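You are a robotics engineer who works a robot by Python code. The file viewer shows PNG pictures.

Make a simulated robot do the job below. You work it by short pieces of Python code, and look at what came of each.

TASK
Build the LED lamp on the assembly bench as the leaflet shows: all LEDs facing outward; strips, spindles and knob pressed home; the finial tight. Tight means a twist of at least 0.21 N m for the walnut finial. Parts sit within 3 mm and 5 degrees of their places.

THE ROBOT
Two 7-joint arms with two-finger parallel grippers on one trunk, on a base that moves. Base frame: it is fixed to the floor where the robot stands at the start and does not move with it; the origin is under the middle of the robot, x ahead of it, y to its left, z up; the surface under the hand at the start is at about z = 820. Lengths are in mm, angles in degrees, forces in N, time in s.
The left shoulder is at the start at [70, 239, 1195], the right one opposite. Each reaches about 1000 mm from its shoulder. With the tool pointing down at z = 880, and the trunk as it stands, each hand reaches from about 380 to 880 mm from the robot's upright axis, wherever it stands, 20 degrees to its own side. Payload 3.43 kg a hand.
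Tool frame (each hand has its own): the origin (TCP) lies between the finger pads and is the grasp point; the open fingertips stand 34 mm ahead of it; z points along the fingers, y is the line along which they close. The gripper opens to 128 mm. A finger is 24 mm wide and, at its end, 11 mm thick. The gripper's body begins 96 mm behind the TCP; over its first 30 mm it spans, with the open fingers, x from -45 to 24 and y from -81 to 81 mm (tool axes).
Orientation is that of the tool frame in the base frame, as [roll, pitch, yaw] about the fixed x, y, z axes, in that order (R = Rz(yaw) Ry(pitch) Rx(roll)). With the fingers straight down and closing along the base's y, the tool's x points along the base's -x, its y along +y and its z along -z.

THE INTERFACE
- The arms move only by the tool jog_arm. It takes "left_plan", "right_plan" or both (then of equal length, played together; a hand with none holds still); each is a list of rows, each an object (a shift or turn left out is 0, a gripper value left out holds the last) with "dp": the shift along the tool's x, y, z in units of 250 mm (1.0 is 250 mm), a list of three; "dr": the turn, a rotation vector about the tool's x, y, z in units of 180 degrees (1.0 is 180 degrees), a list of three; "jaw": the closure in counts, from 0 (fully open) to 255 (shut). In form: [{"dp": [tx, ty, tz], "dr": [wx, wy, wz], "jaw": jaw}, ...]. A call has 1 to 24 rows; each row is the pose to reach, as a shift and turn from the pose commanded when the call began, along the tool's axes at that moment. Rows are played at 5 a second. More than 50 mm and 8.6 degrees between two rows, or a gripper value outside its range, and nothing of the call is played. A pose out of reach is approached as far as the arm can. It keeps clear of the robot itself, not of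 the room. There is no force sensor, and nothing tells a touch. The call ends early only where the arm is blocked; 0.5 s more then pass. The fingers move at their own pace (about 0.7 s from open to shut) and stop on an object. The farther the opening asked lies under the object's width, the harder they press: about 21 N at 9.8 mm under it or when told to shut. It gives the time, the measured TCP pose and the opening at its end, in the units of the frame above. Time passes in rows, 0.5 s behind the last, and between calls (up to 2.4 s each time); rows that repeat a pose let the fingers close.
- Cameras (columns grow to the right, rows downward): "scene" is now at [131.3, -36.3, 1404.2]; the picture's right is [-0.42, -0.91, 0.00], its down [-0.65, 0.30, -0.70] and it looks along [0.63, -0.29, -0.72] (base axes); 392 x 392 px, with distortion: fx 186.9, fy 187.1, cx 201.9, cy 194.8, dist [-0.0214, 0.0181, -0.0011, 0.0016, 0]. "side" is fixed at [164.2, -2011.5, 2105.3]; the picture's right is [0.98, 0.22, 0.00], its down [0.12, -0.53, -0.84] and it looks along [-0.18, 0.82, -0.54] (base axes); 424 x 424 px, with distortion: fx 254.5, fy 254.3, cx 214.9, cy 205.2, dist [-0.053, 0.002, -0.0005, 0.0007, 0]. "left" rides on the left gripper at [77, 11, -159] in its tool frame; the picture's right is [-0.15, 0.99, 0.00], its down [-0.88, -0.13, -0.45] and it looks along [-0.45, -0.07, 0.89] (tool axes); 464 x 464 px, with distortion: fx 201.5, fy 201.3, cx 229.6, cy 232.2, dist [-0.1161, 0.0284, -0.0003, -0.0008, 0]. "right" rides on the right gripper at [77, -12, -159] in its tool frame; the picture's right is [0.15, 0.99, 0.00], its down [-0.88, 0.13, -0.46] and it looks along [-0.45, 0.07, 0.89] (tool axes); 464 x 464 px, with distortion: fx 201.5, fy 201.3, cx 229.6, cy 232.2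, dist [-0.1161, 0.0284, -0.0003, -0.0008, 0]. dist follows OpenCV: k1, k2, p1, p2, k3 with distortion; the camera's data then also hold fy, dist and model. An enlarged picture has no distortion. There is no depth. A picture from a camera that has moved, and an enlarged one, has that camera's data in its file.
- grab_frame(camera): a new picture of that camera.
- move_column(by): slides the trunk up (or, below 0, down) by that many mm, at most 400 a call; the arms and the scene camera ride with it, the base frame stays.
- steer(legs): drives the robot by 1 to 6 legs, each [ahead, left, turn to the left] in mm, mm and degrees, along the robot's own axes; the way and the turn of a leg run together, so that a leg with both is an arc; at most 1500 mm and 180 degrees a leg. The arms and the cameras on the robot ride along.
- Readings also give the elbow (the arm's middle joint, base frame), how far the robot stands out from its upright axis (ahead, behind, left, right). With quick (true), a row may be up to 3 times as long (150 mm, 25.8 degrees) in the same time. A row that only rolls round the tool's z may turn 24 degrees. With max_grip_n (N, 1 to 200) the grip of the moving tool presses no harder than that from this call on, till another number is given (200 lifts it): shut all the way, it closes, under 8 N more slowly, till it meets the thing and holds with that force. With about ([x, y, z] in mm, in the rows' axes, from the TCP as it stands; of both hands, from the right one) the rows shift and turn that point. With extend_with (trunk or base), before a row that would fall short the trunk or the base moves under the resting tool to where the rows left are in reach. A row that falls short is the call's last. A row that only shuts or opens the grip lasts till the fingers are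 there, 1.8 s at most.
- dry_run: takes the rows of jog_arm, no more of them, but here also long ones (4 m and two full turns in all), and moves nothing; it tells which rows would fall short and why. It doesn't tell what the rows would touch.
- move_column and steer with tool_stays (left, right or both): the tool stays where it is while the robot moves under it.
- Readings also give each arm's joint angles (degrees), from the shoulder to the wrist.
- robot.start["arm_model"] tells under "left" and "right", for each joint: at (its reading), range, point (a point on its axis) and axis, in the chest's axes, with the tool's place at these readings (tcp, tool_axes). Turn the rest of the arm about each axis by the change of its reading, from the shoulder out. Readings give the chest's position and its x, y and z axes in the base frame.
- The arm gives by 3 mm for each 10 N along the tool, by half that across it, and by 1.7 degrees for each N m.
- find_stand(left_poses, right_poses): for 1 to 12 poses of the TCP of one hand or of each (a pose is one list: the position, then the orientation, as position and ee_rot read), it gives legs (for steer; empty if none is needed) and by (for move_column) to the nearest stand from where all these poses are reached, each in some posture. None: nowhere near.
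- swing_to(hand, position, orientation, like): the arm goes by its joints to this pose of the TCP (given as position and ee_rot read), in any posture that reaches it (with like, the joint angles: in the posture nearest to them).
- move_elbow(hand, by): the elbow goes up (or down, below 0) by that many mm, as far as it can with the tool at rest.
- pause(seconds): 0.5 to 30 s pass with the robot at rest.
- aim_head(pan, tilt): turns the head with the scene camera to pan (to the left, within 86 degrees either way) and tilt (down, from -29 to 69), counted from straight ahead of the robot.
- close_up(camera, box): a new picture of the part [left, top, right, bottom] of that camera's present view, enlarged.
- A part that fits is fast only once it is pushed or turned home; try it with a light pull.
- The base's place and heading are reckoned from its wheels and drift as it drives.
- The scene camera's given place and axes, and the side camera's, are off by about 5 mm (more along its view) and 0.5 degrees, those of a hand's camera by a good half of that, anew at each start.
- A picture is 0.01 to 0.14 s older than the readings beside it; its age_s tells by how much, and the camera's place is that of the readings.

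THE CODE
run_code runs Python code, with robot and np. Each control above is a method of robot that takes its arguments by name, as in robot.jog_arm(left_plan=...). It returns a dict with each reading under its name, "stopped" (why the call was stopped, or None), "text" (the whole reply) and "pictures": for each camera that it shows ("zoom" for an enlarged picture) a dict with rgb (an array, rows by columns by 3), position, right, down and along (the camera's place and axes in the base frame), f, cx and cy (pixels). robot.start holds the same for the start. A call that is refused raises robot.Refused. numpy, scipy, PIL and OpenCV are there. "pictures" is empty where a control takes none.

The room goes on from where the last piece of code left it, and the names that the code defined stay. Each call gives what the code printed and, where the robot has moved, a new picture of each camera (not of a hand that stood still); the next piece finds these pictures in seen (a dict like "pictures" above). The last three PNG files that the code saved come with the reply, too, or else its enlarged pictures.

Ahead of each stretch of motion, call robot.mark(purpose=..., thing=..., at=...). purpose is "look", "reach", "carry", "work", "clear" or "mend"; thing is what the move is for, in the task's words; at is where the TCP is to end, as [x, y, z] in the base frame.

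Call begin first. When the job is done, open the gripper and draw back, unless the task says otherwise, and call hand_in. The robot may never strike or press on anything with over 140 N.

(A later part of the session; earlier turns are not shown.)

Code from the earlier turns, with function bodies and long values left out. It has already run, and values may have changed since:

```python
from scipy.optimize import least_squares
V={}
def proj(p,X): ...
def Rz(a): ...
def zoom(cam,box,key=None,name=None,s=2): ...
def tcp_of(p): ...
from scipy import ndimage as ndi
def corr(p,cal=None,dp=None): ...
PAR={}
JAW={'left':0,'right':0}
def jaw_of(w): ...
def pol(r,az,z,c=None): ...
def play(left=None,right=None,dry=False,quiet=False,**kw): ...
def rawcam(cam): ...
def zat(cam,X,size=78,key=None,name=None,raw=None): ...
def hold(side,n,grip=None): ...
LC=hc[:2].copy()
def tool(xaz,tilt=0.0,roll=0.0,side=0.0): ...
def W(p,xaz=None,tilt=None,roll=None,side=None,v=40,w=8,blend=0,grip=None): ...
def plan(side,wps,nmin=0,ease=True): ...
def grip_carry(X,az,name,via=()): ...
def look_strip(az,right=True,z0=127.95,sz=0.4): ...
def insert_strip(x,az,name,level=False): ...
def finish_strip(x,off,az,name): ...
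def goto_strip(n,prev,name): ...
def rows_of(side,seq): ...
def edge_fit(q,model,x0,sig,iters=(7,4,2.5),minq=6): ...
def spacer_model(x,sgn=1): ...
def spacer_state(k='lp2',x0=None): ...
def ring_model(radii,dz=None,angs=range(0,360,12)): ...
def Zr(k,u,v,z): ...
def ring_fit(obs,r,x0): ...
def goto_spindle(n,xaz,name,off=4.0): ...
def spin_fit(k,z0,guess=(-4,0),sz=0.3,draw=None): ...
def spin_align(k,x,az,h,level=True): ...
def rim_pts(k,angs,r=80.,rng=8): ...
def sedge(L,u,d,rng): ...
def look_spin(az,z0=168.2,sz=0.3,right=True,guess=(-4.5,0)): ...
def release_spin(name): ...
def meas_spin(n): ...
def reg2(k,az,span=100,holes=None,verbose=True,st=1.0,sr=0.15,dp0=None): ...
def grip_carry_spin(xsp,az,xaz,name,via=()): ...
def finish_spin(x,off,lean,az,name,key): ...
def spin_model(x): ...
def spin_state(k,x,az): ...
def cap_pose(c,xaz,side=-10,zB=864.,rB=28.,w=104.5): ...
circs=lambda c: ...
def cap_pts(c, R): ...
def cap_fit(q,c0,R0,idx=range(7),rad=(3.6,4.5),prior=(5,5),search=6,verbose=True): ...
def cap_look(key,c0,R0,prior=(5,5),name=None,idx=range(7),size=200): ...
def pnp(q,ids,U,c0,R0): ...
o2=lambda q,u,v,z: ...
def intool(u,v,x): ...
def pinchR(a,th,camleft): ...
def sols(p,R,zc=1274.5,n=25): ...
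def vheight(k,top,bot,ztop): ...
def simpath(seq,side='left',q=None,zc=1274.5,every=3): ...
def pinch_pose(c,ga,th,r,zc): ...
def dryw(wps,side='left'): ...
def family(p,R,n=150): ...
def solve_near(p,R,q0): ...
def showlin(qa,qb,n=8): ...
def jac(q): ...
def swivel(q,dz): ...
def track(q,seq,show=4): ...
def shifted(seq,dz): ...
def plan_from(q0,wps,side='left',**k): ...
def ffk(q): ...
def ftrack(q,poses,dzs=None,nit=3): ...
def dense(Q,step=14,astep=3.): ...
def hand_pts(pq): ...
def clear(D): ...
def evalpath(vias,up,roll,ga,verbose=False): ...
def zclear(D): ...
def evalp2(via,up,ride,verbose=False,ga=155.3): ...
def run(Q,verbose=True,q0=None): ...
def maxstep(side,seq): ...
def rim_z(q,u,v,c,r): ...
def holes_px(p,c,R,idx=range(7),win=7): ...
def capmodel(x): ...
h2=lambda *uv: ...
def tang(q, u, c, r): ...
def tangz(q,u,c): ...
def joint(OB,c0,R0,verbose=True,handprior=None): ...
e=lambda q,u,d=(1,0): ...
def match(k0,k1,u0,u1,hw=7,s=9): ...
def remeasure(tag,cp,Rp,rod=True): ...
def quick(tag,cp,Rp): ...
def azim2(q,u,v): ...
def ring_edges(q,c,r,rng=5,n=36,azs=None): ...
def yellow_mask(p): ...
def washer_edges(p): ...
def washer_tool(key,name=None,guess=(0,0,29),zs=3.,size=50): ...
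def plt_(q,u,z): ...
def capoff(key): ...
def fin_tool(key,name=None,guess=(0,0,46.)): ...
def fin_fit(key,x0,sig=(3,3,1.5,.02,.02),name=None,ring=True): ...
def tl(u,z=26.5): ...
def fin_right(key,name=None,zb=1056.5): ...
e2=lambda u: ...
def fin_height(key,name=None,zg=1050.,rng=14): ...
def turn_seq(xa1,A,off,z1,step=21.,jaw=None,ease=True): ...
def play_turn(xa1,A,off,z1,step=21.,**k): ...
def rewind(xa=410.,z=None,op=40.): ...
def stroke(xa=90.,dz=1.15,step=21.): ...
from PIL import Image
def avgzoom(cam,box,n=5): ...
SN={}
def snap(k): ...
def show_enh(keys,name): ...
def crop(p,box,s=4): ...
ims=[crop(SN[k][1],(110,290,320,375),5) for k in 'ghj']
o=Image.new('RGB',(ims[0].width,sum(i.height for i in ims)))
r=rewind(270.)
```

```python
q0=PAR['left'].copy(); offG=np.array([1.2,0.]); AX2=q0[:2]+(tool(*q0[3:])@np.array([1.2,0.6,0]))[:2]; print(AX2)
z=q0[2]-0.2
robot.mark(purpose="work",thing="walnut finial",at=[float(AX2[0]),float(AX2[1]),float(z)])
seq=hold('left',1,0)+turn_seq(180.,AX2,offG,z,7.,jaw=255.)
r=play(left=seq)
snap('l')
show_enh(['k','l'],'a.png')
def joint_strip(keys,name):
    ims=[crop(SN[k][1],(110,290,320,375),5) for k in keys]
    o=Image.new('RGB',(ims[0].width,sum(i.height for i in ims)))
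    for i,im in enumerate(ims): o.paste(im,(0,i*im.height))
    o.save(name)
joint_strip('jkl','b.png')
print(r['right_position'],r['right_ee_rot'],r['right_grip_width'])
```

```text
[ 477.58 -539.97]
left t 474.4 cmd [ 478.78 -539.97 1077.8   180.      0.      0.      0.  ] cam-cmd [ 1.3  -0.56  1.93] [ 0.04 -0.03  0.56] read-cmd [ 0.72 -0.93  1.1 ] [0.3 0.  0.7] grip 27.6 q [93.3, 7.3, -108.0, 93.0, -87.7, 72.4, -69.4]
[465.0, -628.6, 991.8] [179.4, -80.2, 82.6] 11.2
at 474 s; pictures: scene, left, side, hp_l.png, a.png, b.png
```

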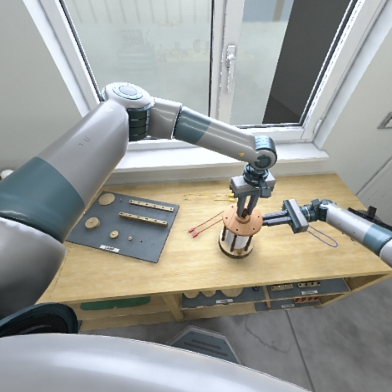

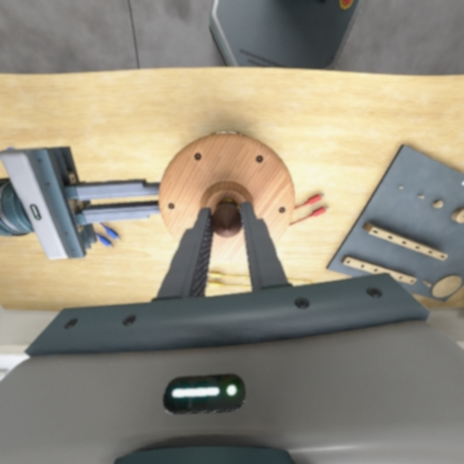

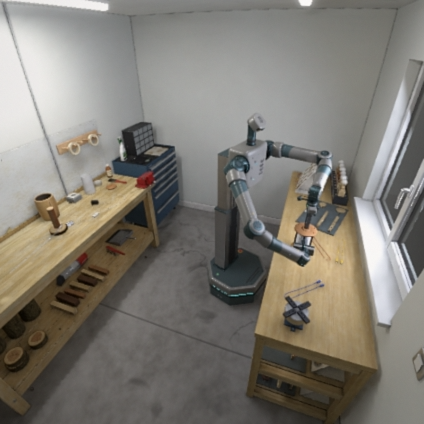

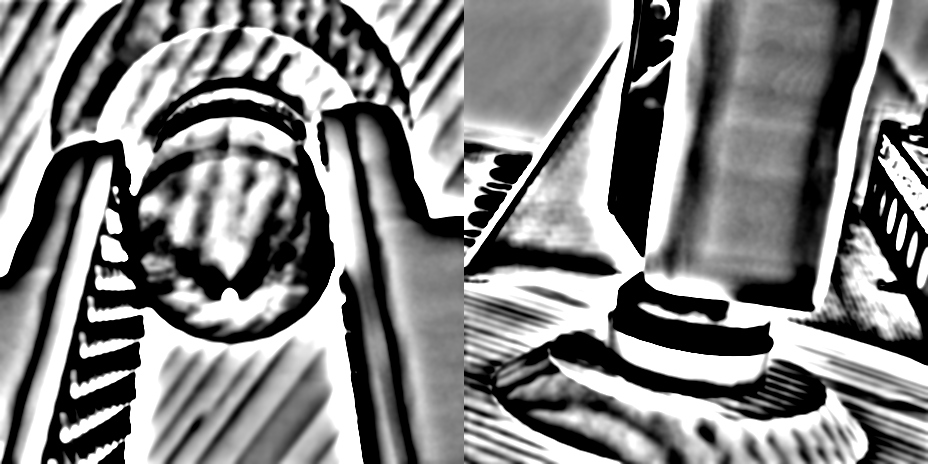

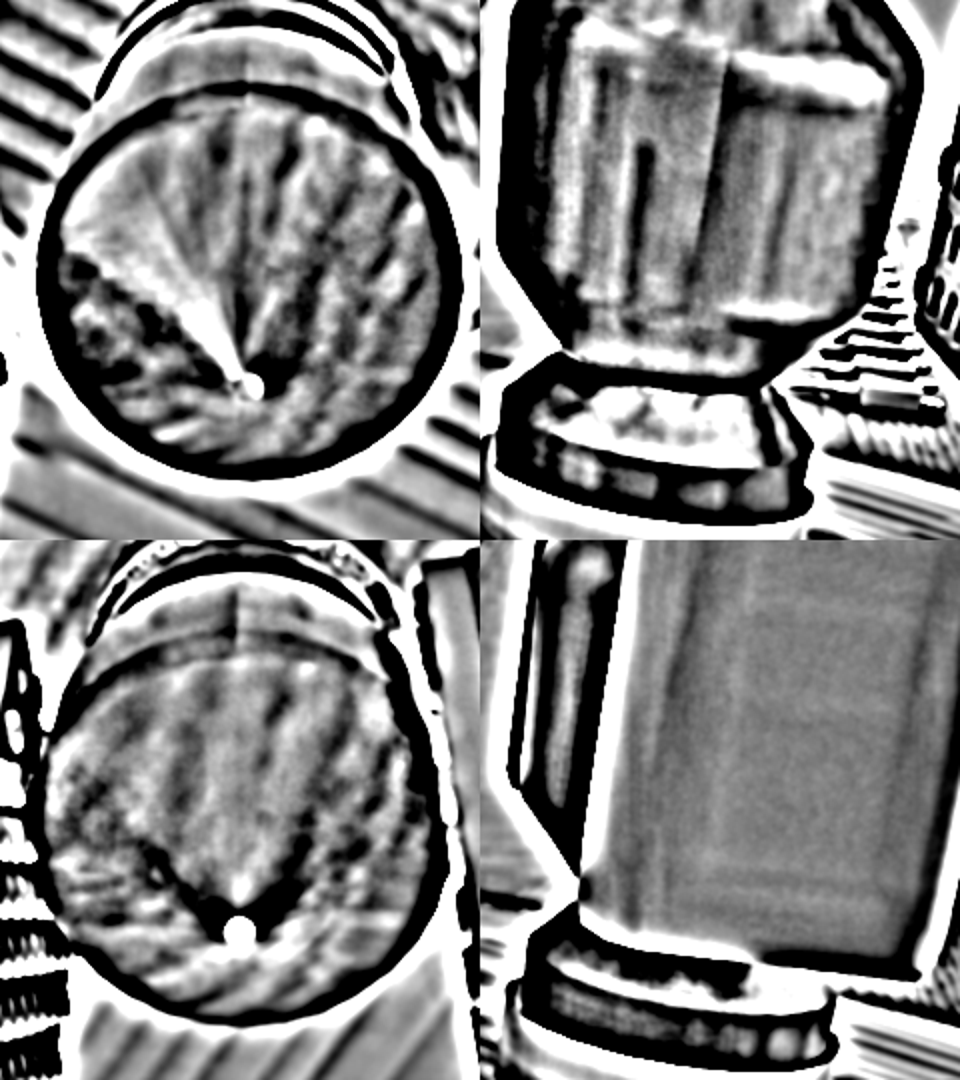

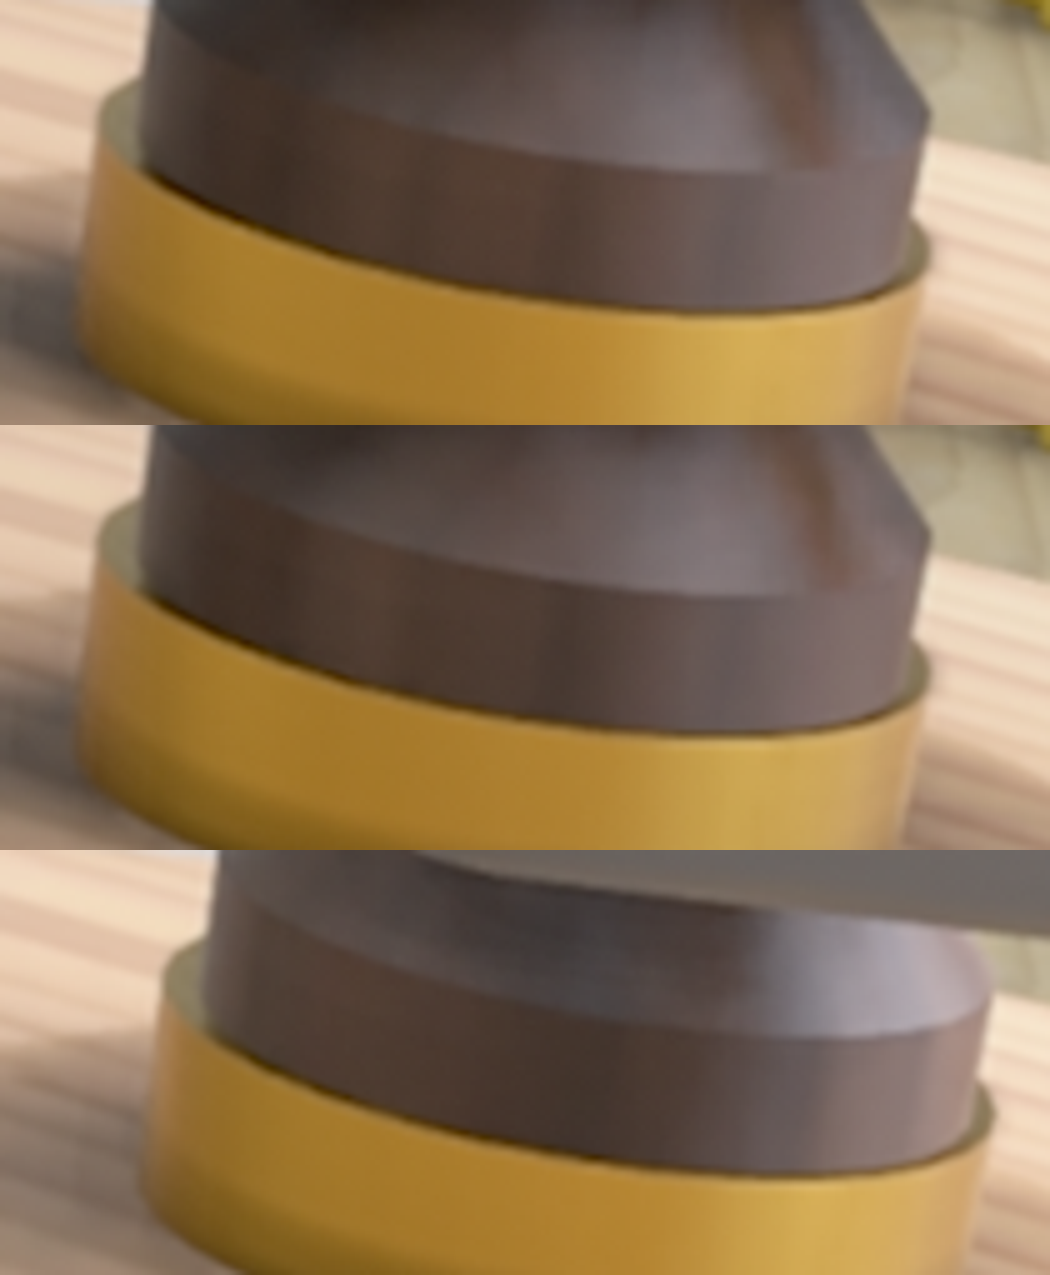

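```python
def avgraw(cam,n=4):
    ps=[rawcam(cam) for i in range(n)]; p=dict(ps[0]); p['rgb']=np.mean([q['rgb'].astype(float) for q in ps],0); return p
RAW={}
RAW['l']=(avgraw('left'),avgraw('right'),PAR['left'].copy())
p=zat('left',pol(0,0,1023),200,'cap_l','a.png')
c,Rc,obs=cap_fit(corr(p,dp=np.zeros(6)),np.r_[LC,1022.5],Rz(82.26),idx=range(6),prior=(4,.2),search=10,verbose=False)
print(c,np.degrees(np.arctan2(Rc[1,0],Rc[0,0])),Rc[:,2])
print([ (k,v['rgb'].shape,round(v['f'])) for k,v in V.items() if v.get('cam')=='left'][-30:])
```

```text
[ 479.58 -540.79 1023.87] 79.70822138576695 [0. 0. 1.]
[('lw4c', (464, 464, 3), 520), ('lw5', (464, 464, 3), 1859), ('lw5c', (464, 464, 3), 488), ('lw6', (464, 464, 3), 1859), ('lw6c', (464, 464, 3), 436), ('lw7', (464, 464, 3), 1859), ('lw7c', (464, 464, 3), 437), ('lf2', (464, 464, 3), 1440), ('lf3', (464, 464, 3), 1324), ('lf4', (464, 464, 3), 1324), ('lf5', (464, 464, 3), 1324), ('lf5c', (464, 464, 3), 433), ('lf6c', (464, 464, 3), 434), ('lf7c', (464, 464, 3), 435), ('lf8c', (464, 464, 3), 435), ('lf9c', (464, 464, 3), 435), ('lf10c', (464, 464, 3), 435), ('lf11c', (464, 464, 3), 436), ('lf11', (464, 464, 3), 1324), ('ft_a', (464, 464, 3), 1324), ('ft_b', (464, 464, 3), 1324), ('ft_c', (464, 464, 3), 1324), ('ft_d', (464, 464, 3), 1324), ('ft_e', (464, 464, 3), 1324), ('ft_f', (464, 464, 3), 1324), ('ft_g', (464, 464, 3), 1324), ('ft_h', (464, 464, 3), 1324), ('ft_j', (464, 464, 3), 1324), ('ft_k', (464, 464, 3), 1324), ('cap_l', (464, 464, 3), 435)]
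at 474 s; pictures: a.png
```

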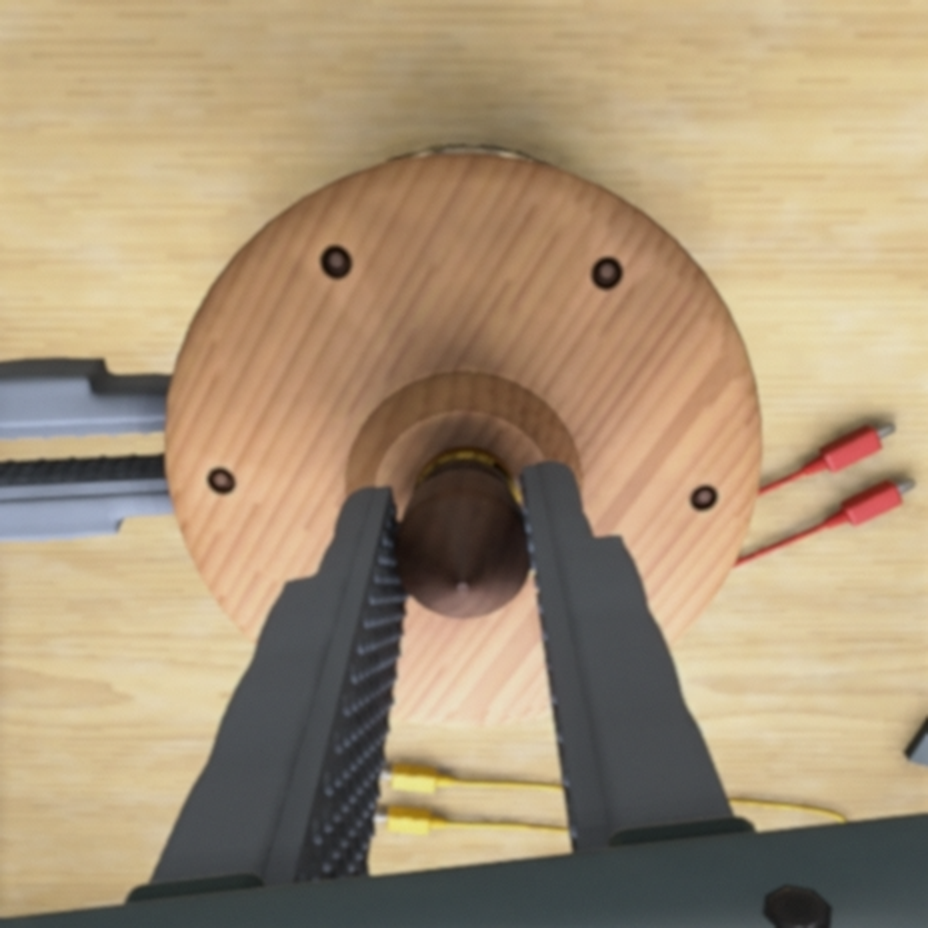

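```python
import cv2
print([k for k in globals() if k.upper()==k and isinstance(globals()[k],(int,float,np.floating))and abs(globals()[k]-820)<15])
keys=['lf5c','lf6c','lf7c','lf8c','lf9c','lf10c','lf11c']
for k in keys+['cap_l']:
    t,R=tcp_of(V[k]); print(k,np.round(t,1),round(np.degrees(np.arctan2(R[1,0],R[0,0]))%360,2),V[k]['state']['left_joint angles'][-1])
gx,gy=np.meshgrid(np.arange(-260,260,1.),np.arange(-260,260,1.))
def bench_rect(p,zb=820.):
    q=corr(p,dp=np.zeros(6)); X=np.stack([LC[0]+gx,LC[1]+gy,np.full_like(gx,zb)],-1).reshape(-1,3)
    U=proj(q,X); n=p['rgb'].shape[0]
    zc=(X-q['position'])@q['along']; rr=np.hypot((X-q['position'])@q['right'],(X-q['position'])@q['down'])/zc
    ok=(U>3).all(1)&(U<n-4).all(1)&(zc>0)&(rr<1.4)
    im=np.stack([ndi.map_coordinates(p['rgb'][:,:,c].astype(float),[U[:,1],U[:,0]],order=1) for c in range(3)],-1).reshape(*gx.shape,3)
    im[~ok.reshape(gx.shape)]=0
    return im
ims=[bench_rect(RAW['l'][0])]+[bench_rect(V[k]) for k in ['cap_l','lf5c','lf8c','lf10c','lf11c']]
Image.fromarray(np.vstack([np.hstack(ims[:3]),np.hstack(ims[3:])]).astype(np.uint8)).save('a.png')
```

```text
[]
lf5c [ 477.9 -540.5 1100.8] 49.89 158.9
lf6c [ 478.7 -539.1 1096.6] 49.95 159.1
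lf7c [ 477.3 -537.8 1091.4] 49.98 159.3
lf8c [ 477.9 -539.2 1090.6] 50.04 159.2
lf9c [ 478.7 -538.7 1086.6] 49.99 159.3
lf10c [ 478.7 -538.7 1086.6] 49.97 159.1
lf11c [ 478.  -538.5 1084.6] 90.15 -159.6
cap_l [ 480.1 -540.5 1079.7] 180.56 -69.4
at 474 s; pictures: a.png
```

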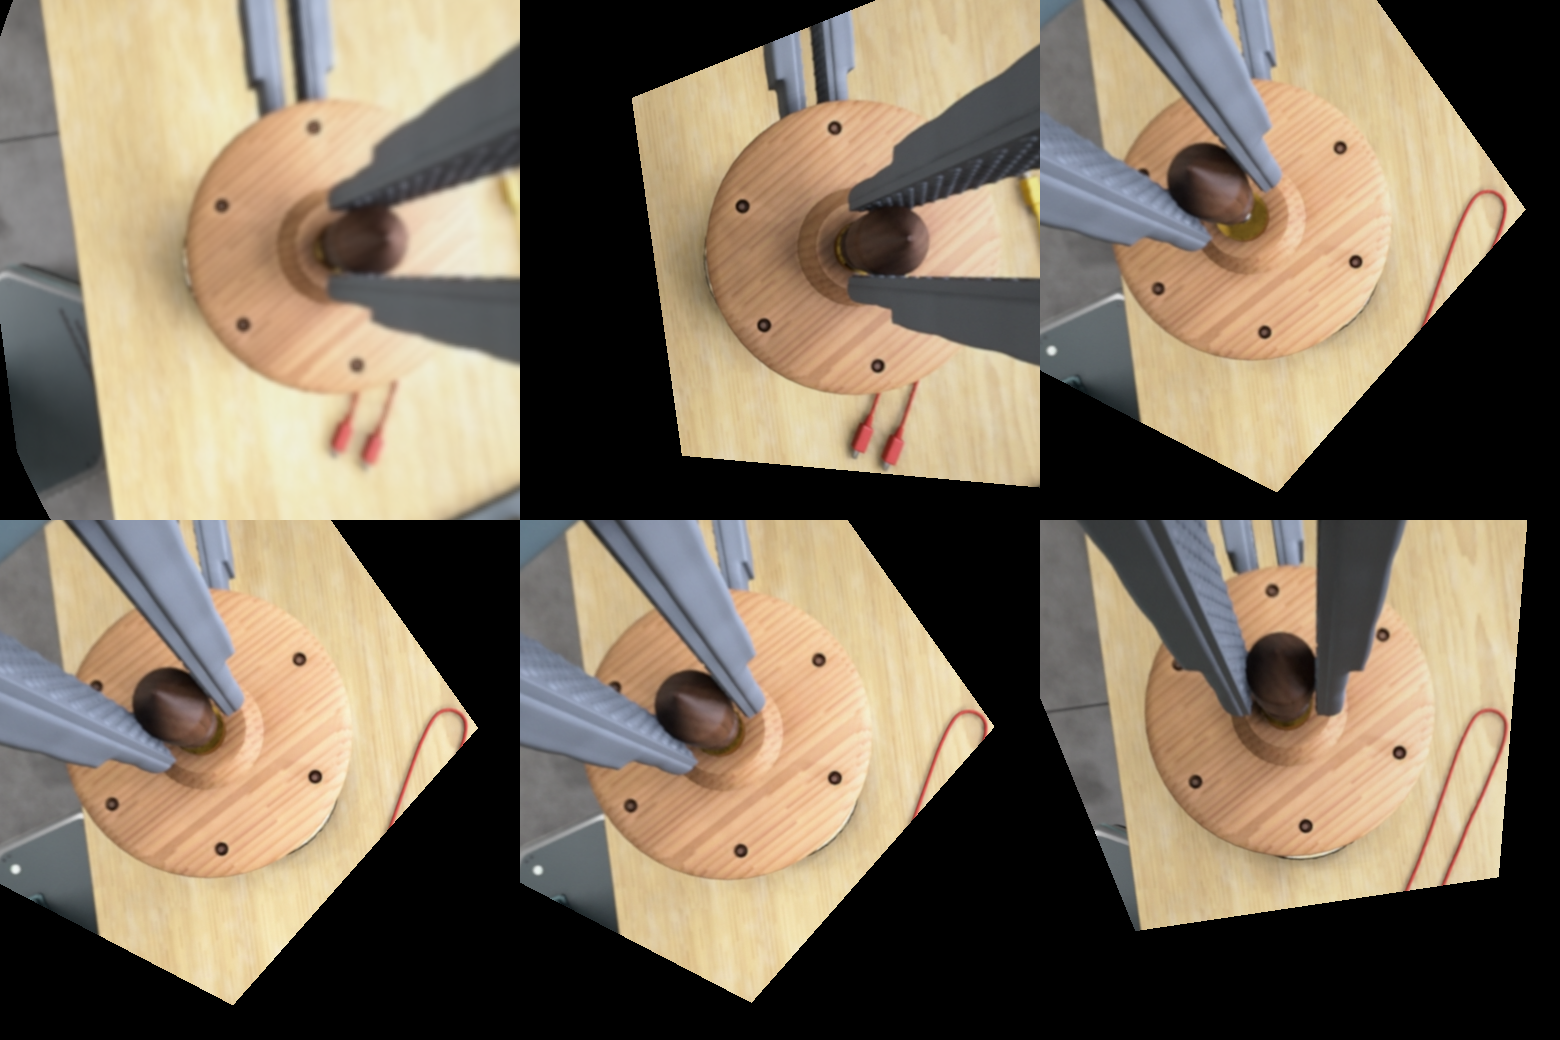

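```python
def edge_dir(p,s_rng=(-260,260),zb=820.,name=None):
    q=corr(p,dp=np.zeros(6)); n=p['rgb'].shape[0]
    a=np.radians(81.9); d=np.array([np.cos(a),np.sin(a)]); nn=np.array([d[1],-d[0]]); P0=LC+np.array([-183.,0])
    im=ndi.gaussian_filter(p['rgb'].astype(float),(0.6,0.6,0)); yb=(im[:,:,0]+im[:,:,1])/2-im[:,:,2]
    ss=np.arange(*s_rng,3.); ts=np.arange(-14,14,0.1); out=[]
    for s in ss:
        X=np.c_[P0+s*d+np.outer(ts,nn),np.full(len(ts),zb)]; U=proj(q,X)
        if (U<3).any() or (U>n-4).any(): continue
        y=ndi.map_coordinates(yb,[U[:,1],U[:,0]],order=1); R_=ndi.map_coordinates(im[:,:,0],[U[:,1],U[:,0]],order=1); G_=ndi.map_coordinates(im[:,:,1],[U[:,1],U[:,0]],order=1)
        if y[:40].mean()>10 or y[-40:].mean()<40 or (R_[-40:]-G_[-40:]).mean()>30: continue
        g=np.gradient(ndi.gaussian_filter1d(G_,8)); i=np.argmax(g); out.append((s,ts[i]))
    out=np.array(out)
    f=least_squares(lambda x:(x[0]+x[1]*out[:,0]-out[:,1])/0.2,[np.median(out[:,1]),0],loss='cauchy')
    return 81.9-np.degrees(f.x[1]),f.x[0],len(out),out[0,0],out[-1,0],np.median(abs(f.fun))*0.2
for k in keys:
    t,R=tcp_of(V[k]); print(k,round(np.degrees(np.arctan2(R[1,0],R[0,0]))%360,2),np.round(edge_dir(V[k]),2))
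print('raw now',np.round(edge_dir(RAW['l'][0]),2), np.round(edge_dir(RAW['l'][0],(-200,100)),2), np.round(edge_dir(RAW['l'][0],(-350,350)),2))
for X in ([LC[0]-183-10,LC[1]-70,820],[LC[0]-183+10,LC[1]+70,820],[LC[0]-183,LC[1],820]):
    p=zat('left',np.array(X),170); print('zoom now',np.round(edge_dir(p),2))
```

```text
lf5c 49.89 [  82.26    1.65   90.   -260.    151.      0.08]
lf6c 49.95 [  82.28    2.5    90.   -260.    148.      0.09]
lf7c 49.98 [  82.28    1.75   84.   -257.    142.      0.07]
lf8c 50.04 [  82.37    1.18   84.   -257.    145.      0.08]
lf9c 49.99 [  82.35    2.82   82.   -251.    145.      0.06]
lf10c 49.97 [  82.36    1.78   81.   -251.    145.      0.07]
lf11c 90.15 [  81.97    2.71  114.   -230.    109.      0.06]
raw now [  81.94    0.37  174.   -260.    259.      0.14] [  81.91    0.48  100.   -200.     97.      0.14] [  81.94    0.44  234.   -350.    349.      0.14]
zoom now [  82.      1.1   102.   -224.     79.      0.08]
zoom now [ 82.03   1.25 102.   -80.   223.     0.07]
zoom now [  82.03    1.29  101.   -149.    151.      0.09]
at 474 s; pictures: 1287_zoom.png, 1289_zoom.png, 1291_zoom.png
```

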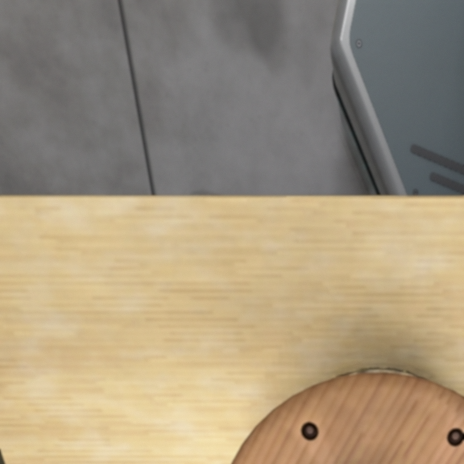

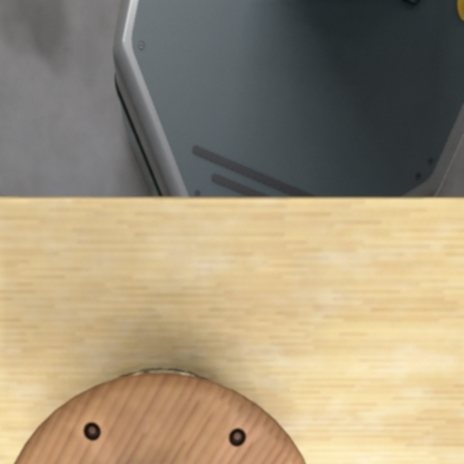

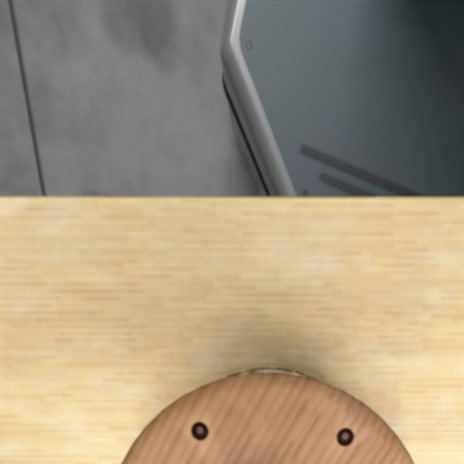

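```python
z=PAR['left'][2]
robot.mark(purpose="work",thing="walnut finial",at=[float(AX2[0]),float(AX2[1]),float(z)])
r=play_turn(135.,AX2,offG,z,step=6.)
RAW['m']=(avgraw('left'),avgraw('right'),PAR['left'].copy())
snap('m')
show_enh(['l','m'],'a.png'); joint_strip('klm','b.png')
print(r['right_position'],r['right_ee_rot'],r['right_grip_width'])
p=zat('left',pol(0,0,1023),200,'cap_m')
c,Rc,obs=cap_fit(corr(p,dp=np.zeros(6)),np.r_[479.6,-540.8,1023.5],Rz(79.),idx=range(6),prior=(4,.2),search=10,verbose=False)
print('cap',c,np.degrees(np.arctan2(Rc[1,0],Rc[0,0])))
print('edge',np.round(edge_dir(RAW['m'][0]),2),np.round(edge_dir(zat('left',np.array([LC[0]-183,LC[1],820]),170)),2))
```

```text
left t 476.6 cmd [ 478.43 -540.82 1077.8   135.      0.      0.      0.  ] cam-cmd [0.63 0.25 0.62] [ 0.17 -0.24  0.53] read-cmd [ 1.57  1.52 -0.8 ] [ 0.28 -0.14  0.4 ] grip 28.0 q [92.9, 7.4, -107.4, 93.3, -88.4, 73.1, -114.3]
[463.9, -628.0, 991.2] [-179.9, -80.2, 82.0] 11.2
cap [ 481.25 -542.24 1022.78] 77.80256398924513
edge [  82.06    1.1   156.   -260.    205.      0.16] [  82.06    2.13  126.   -212.    163.      0.09]
at 477 s; pictures: scene, left, side, hp_m.png, a.png, b.png
```

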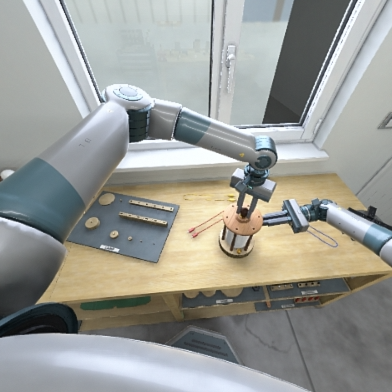

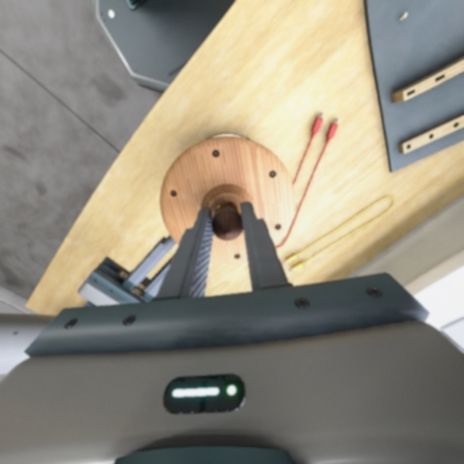

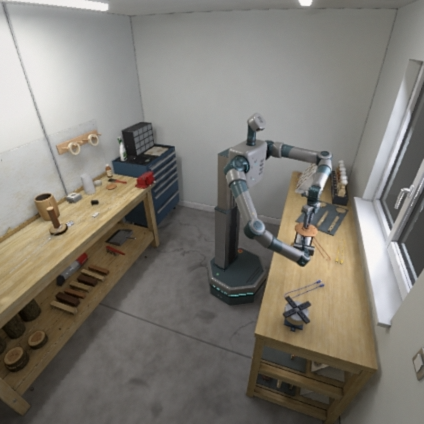

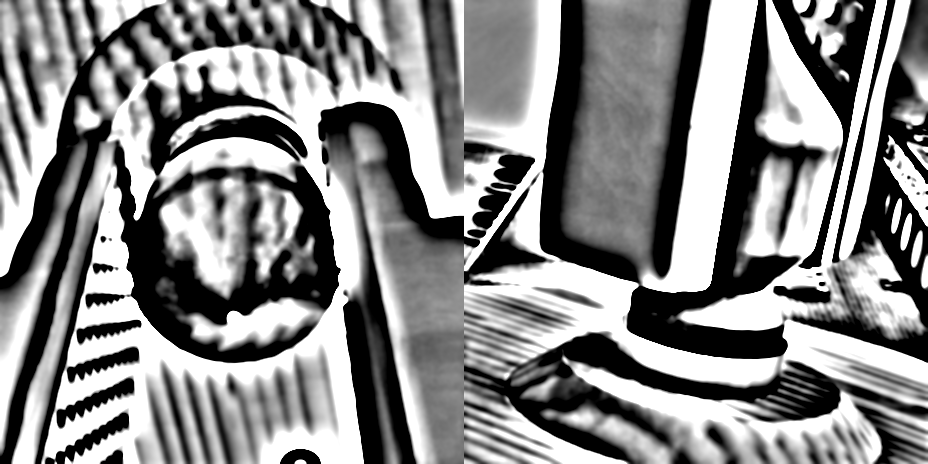

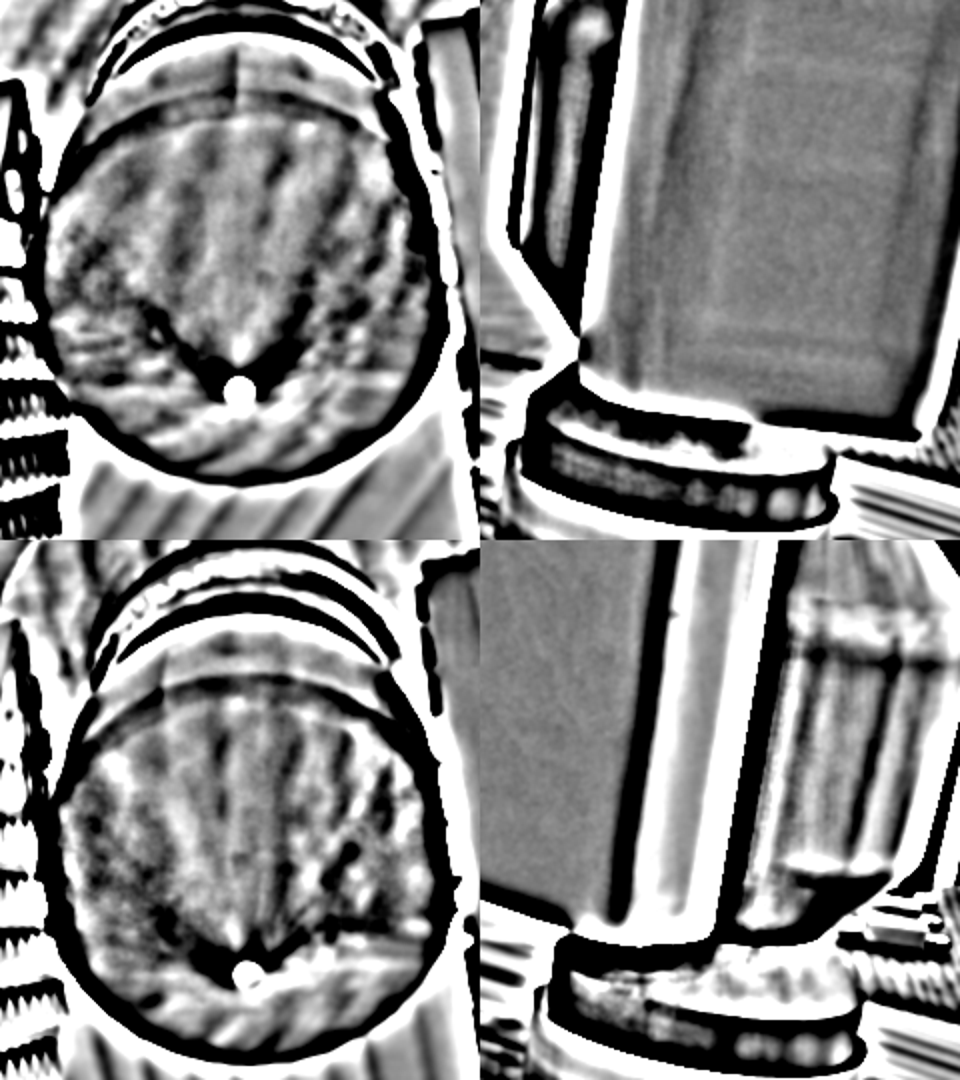

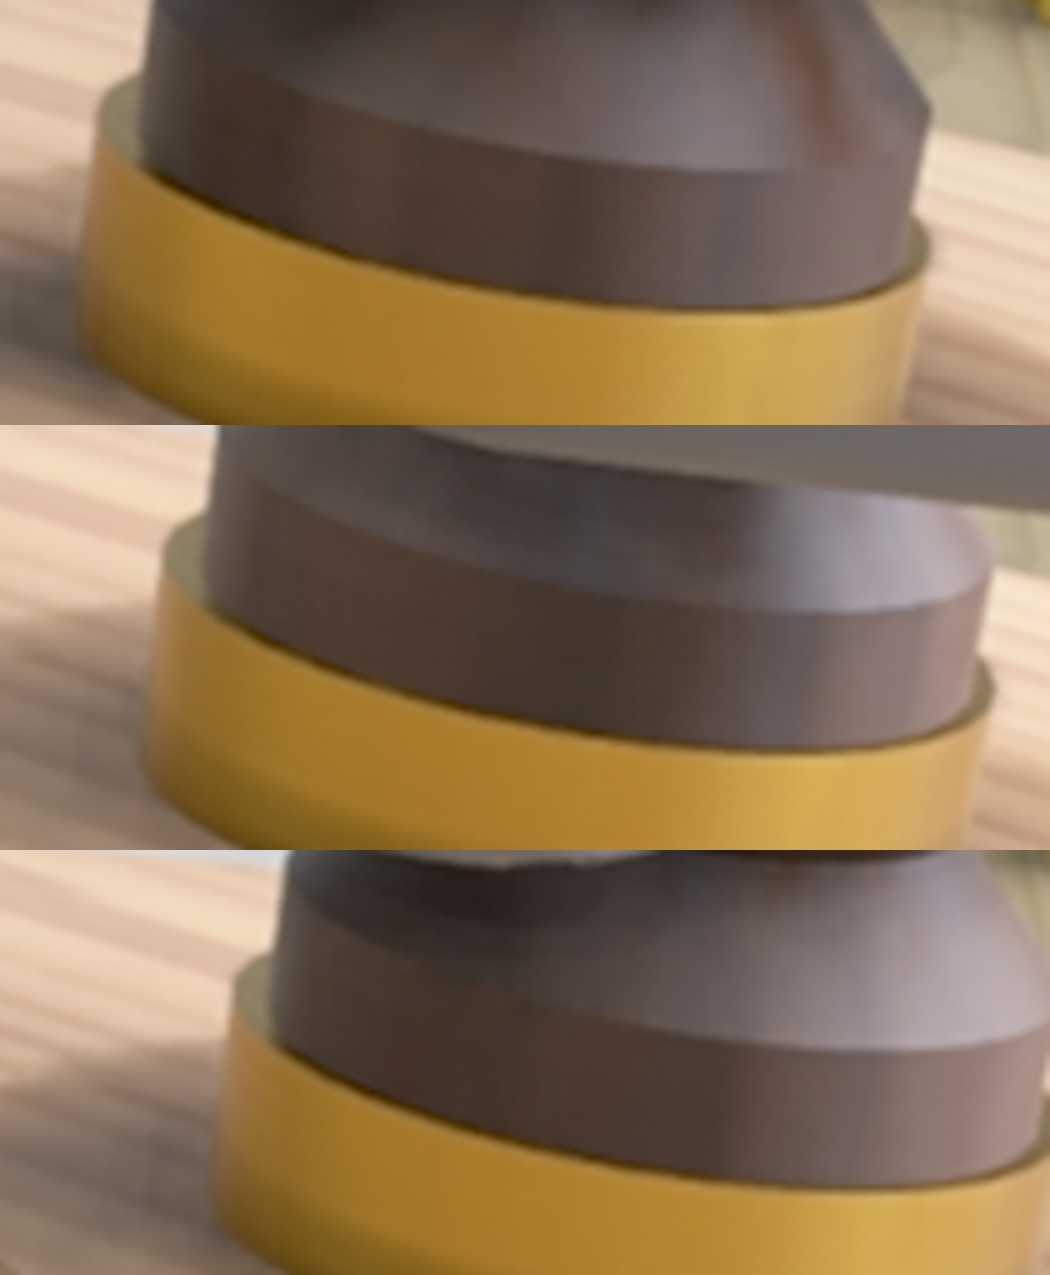

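```python
Zb=[avgzoom('left',b,3) for b in ([60,20,260,220],[264,20,464,220])]
robot.mark(purpose="clear",thing="walnut finial",at=[float(x) for x in PAR['left'][:3]])
r=play(left=hold('left',1,46.))
RAW['n']=(avgraw('left'),avgraw('right'),PAR['left'].copy())
Za=[avgzoom('left',b,3) for b in ([60,20,260,220],[264,20,464,220])]
snap('n')
print(r['right_position'],r['right_ee_rot'],r['right_grip_width'])
p=zat('left',pol(0,0,1023),200,'cap_n')
c,Rc,obs=cap_fit(corr(p,dp=np.zeros(6)),np.r_[481,-542,1023.],Rz(78.),idx=range(6),prior=(4,.2),search=10,verbose=False)
print('cap',c,np.degrees(np.arctan2(Rc[1,0],Rc[0,0])))
# edge direction in the picture after release, taken with the pose of the picture before it
pb=RAW['m'][0]; pa=dict(pb); pa['rgb']=RAW['n'][0]['rgb']
print('edge before/after',np.round(edge_dir(pb),3),np.round(edge_dir(pa),3))
show_enh(['m','n'],'a.png'); joint_strip('kmn','b.png')
```

```text
left t 477.4 cmd [ 478.43 -540.82 1077.8   135.      0.      0.      0.  ] cam-cmd [-0.47  0.26  0.08] [-0.01 -0.08 -0.07] read-cmd [-0.93 -0.08 -0.8 ] [ 0.14 -0.14 -0.1 ] grip 45.9 q [92.8, 7.3, -107.5, 93.2, -88.4, 72.8, -114.8]
[464.0, -628.0, 991.2] [-179.8, -80.2, 81.9] 11.2
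cap [ 481.41 -540.46 1022.63] 78.17157180397447
edge before/after [  82.06    1.1   156.   -260.    205.      0.16] [  83.05    2.4   156.   -260.    205.      0.17]
at 477 s; pictures: scene, left, side, hp_n.png, a.png, b.png
```

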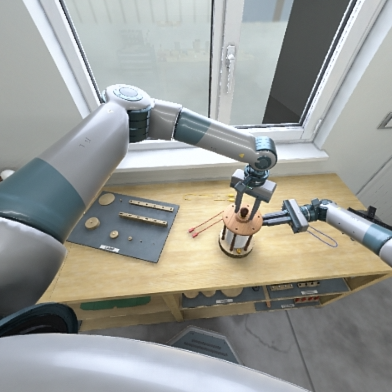

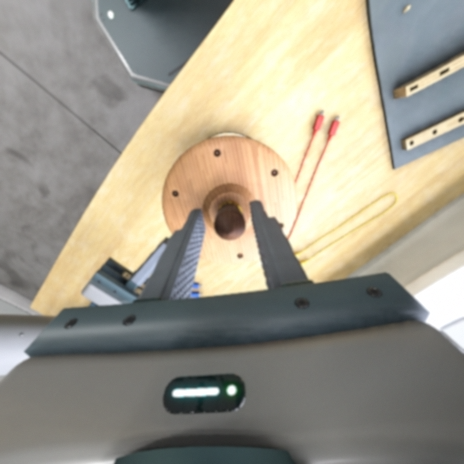

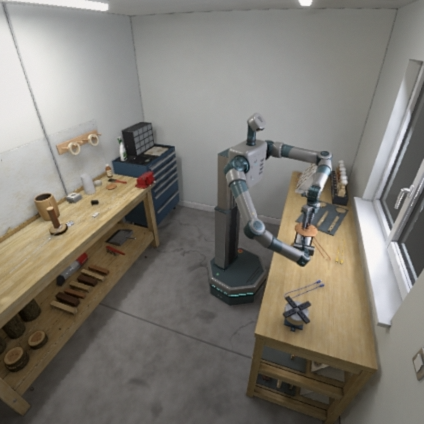

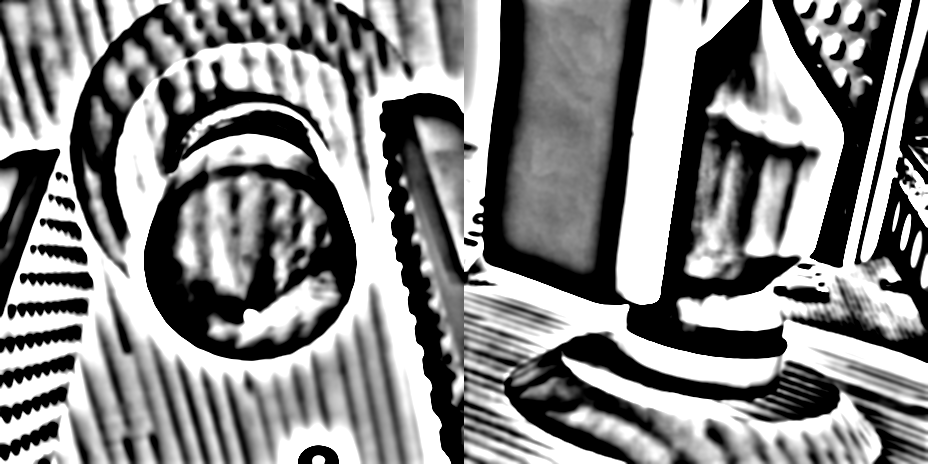

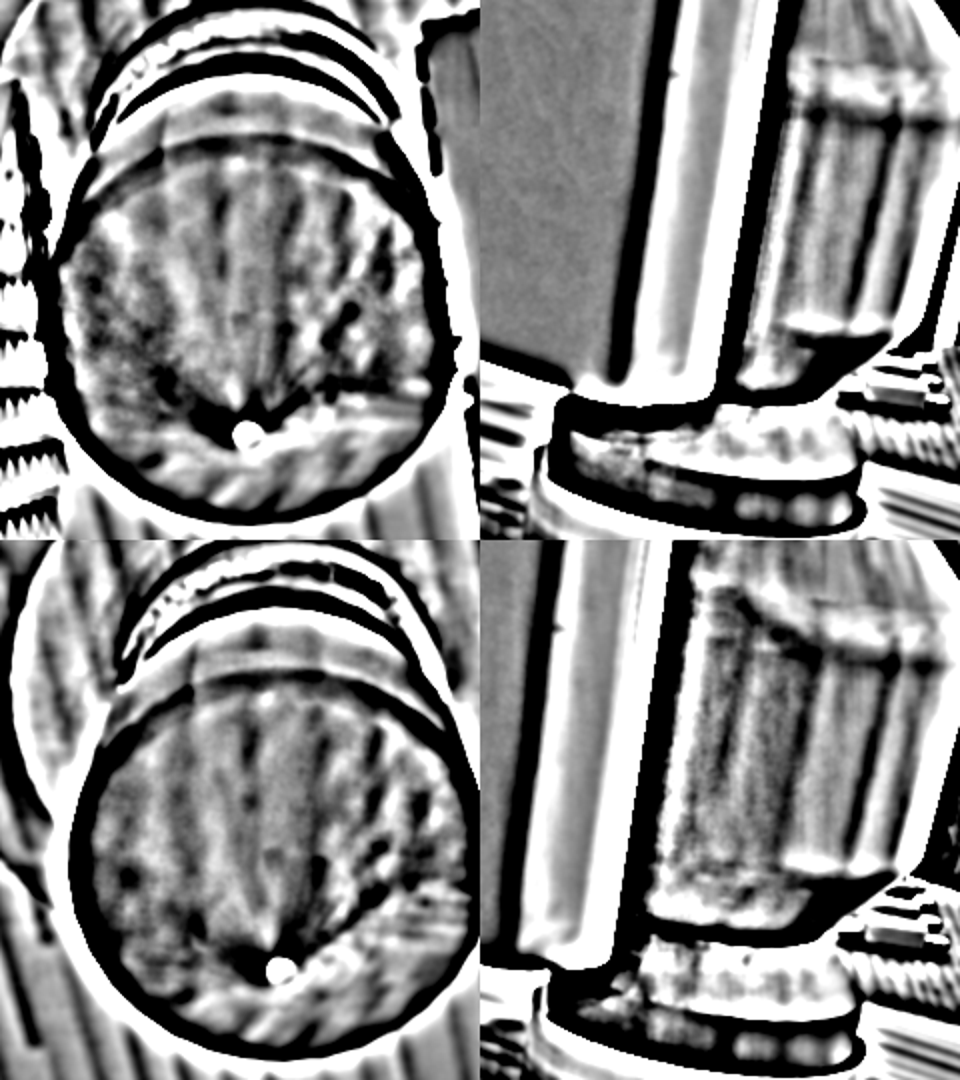

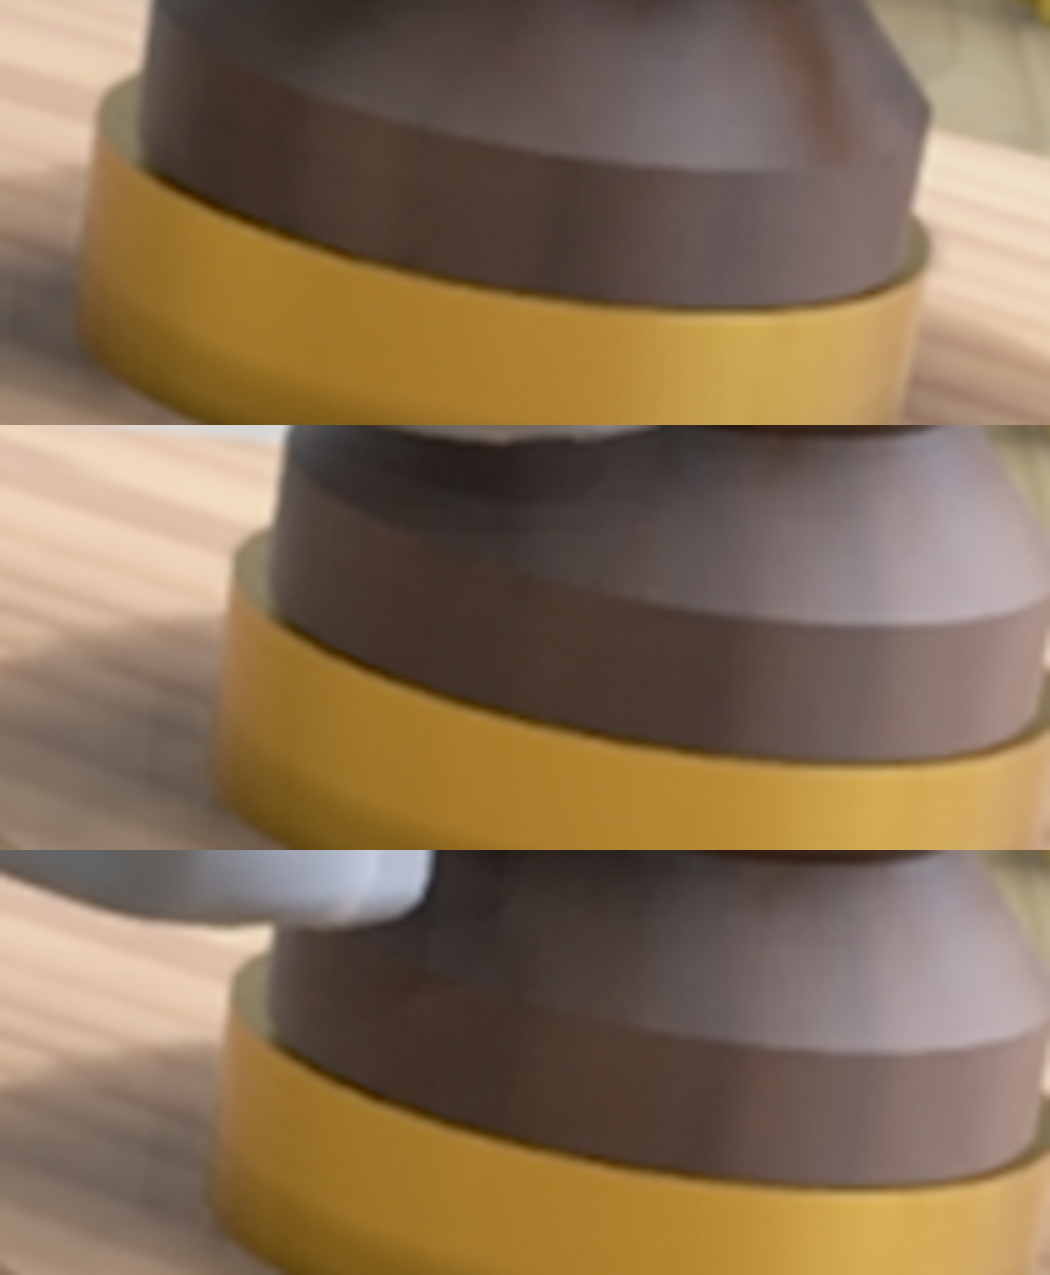

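```python
pl=PAR['left'][:3].copy(); pr=PAR['right'][:3].copy(); zr=tool(*PAR['right'][3:])[:,2]; print(zr)
Ls=plan('left',[W(pl+[0,0,60],v=25,blend=1.5),W(pl+[-35,95,125],v=35,grip=70)])
Rs=plan('right',[W(pr-zr*55,v=20,blend=1),W(pr-zr*130,v=30,grip=60)])
j0=JAW['right']; JAW['right']=jaw_of(26.)
Rs=plan('right',[W(pr-zr*55,v=20,blend=1),W(pr-zr*130,v=30,grip=60)]); JAW['right']=j0
Rs=hold('right',2,26.)+Rs
print(len(Ls),len(Rs)); 
for a in Rs: print(np.round(a[0][:3],1),round(128*(1-a[1]/255),1))
for a in Ls: print(np.round(a[0][:3],1),round(128*(1-a[1]/255),1))
r=play(left=Ls,right=Rs,dry=True)
p=zoom('right',[130,130,350,350],None,'a.png')
```

```text
[ 0.13  0.98 -0.17]
8 10
[ 466.6 -627.2  991.5] 26.0
[ 466.6 -627.2  991.5] 26.0
[ 466.1 -631.2  992.2] 26.0
[ 464.4 -643.2  994.4] 26.0
[ 462.  -660.7  997.5] 26.0
[ 459.4 -680.3 1001. ] 26.0
[ 456.2 -703.9 1005.2] 36.6
[ 452.6 -730.  1009.8] 48.8
[ 450.2 -748.  1013. ] 57.2
[ 449.4 -754.1 1014.1] 60.0
[ 478.4 -540.8 1083.8] 46.0
[ 478.4 -540.8 1101.8] 46.0
[ 477.3 -537.7 1125.6] 46.0
[ 472.2 -523.8 1147. ] 49.6
[ 463.2 -499.4 1166.1] 56.5
[ 453.2 -472.3 1184.7] 63.3
[ 445.9 -452.5 1198.3] 68.3
[ 443.4 -445.8 1202.8] 70.0
10 rows; every row is in reach
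at 477 s; pictures: scene, side, a.png
```

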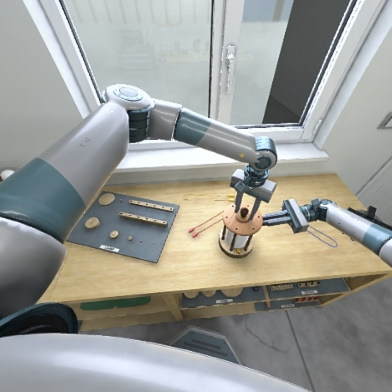

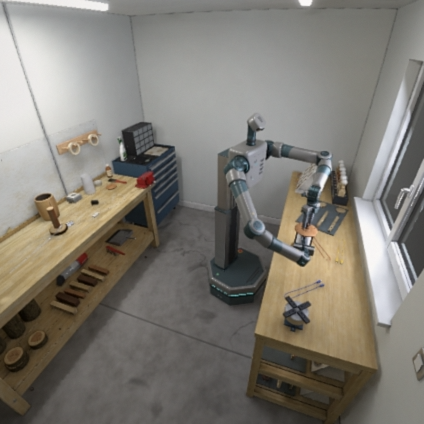

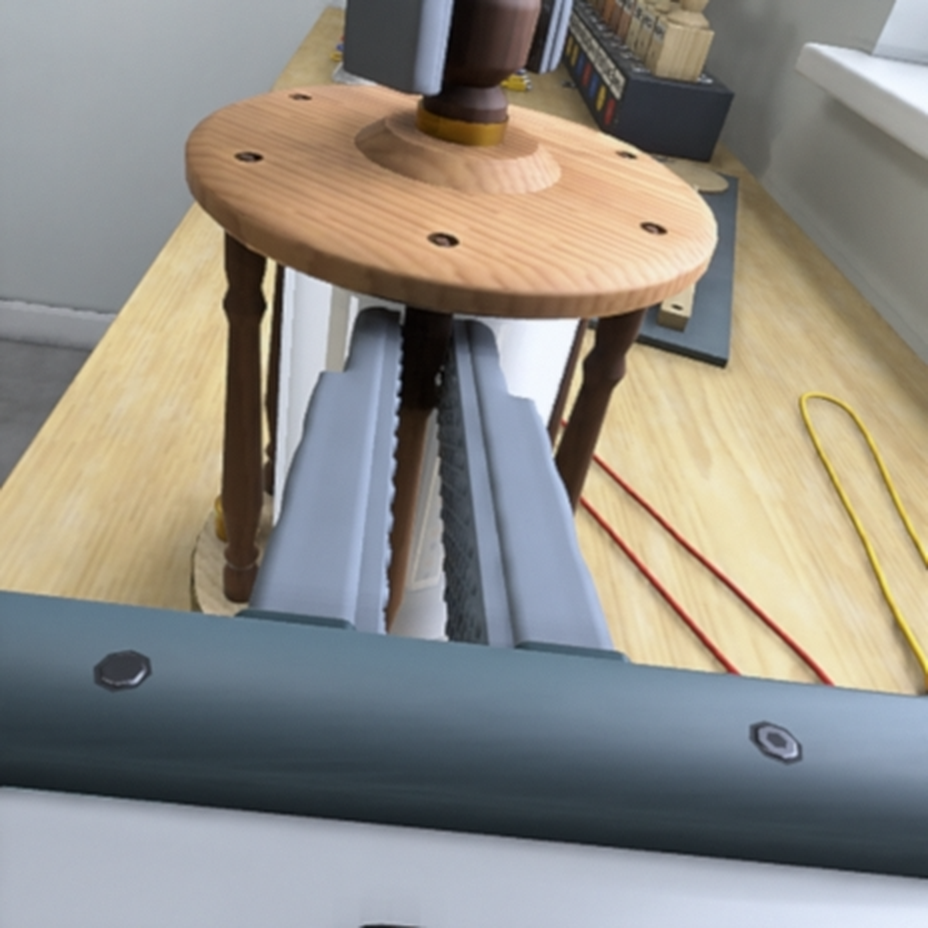

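```python
robot.mark(purpose="clear",thing="LED lamp",at=[float(x) for x in Ls[-1][0][:3]])
r=play(left=Ls,right=Rs)
p=zat('right',np.array([481,-540,945.]),230,'fin_r','a.png')
p=zat('scene',np.array([481,-540,945.]),90,'fin_s','b.png')
p=zat('left',np.array([481,-540,945.]),150,'fin_l','c.png')
```

```text
left t 481.0 cmd [ 443.43 -445.82 1202.8   135.      0.      0.      0.  ] cam-cmd [ 0.32 -1.12  2.22] [-0.15  0.18 -0.06] read-cmd [ 0.17 -0.08  0.1 ] [-0.07  0.21 -0.2 ] grip 69.5 q [104.8, 19.1, -101.5, 114.7, -80.0, 78.3, -106.9]
right t 481.0 cmd [ 449.36 -754.06 1014.08   82.26  -80.      0.      0.  ] cam-cmd [-0.52  1.89  1.28] [ 0.57  0.29 -0.34] read-cmd [-1.46 -0.54  0.82] [ 0.32  0.11 -0.37] grip 60.5 q [57.6, 33.4, -77.5, 33.8, -26.9, 101.0, -118.7]
at 481 s; pictures: scene, right, left, side, a.png, b.png, c.png
```

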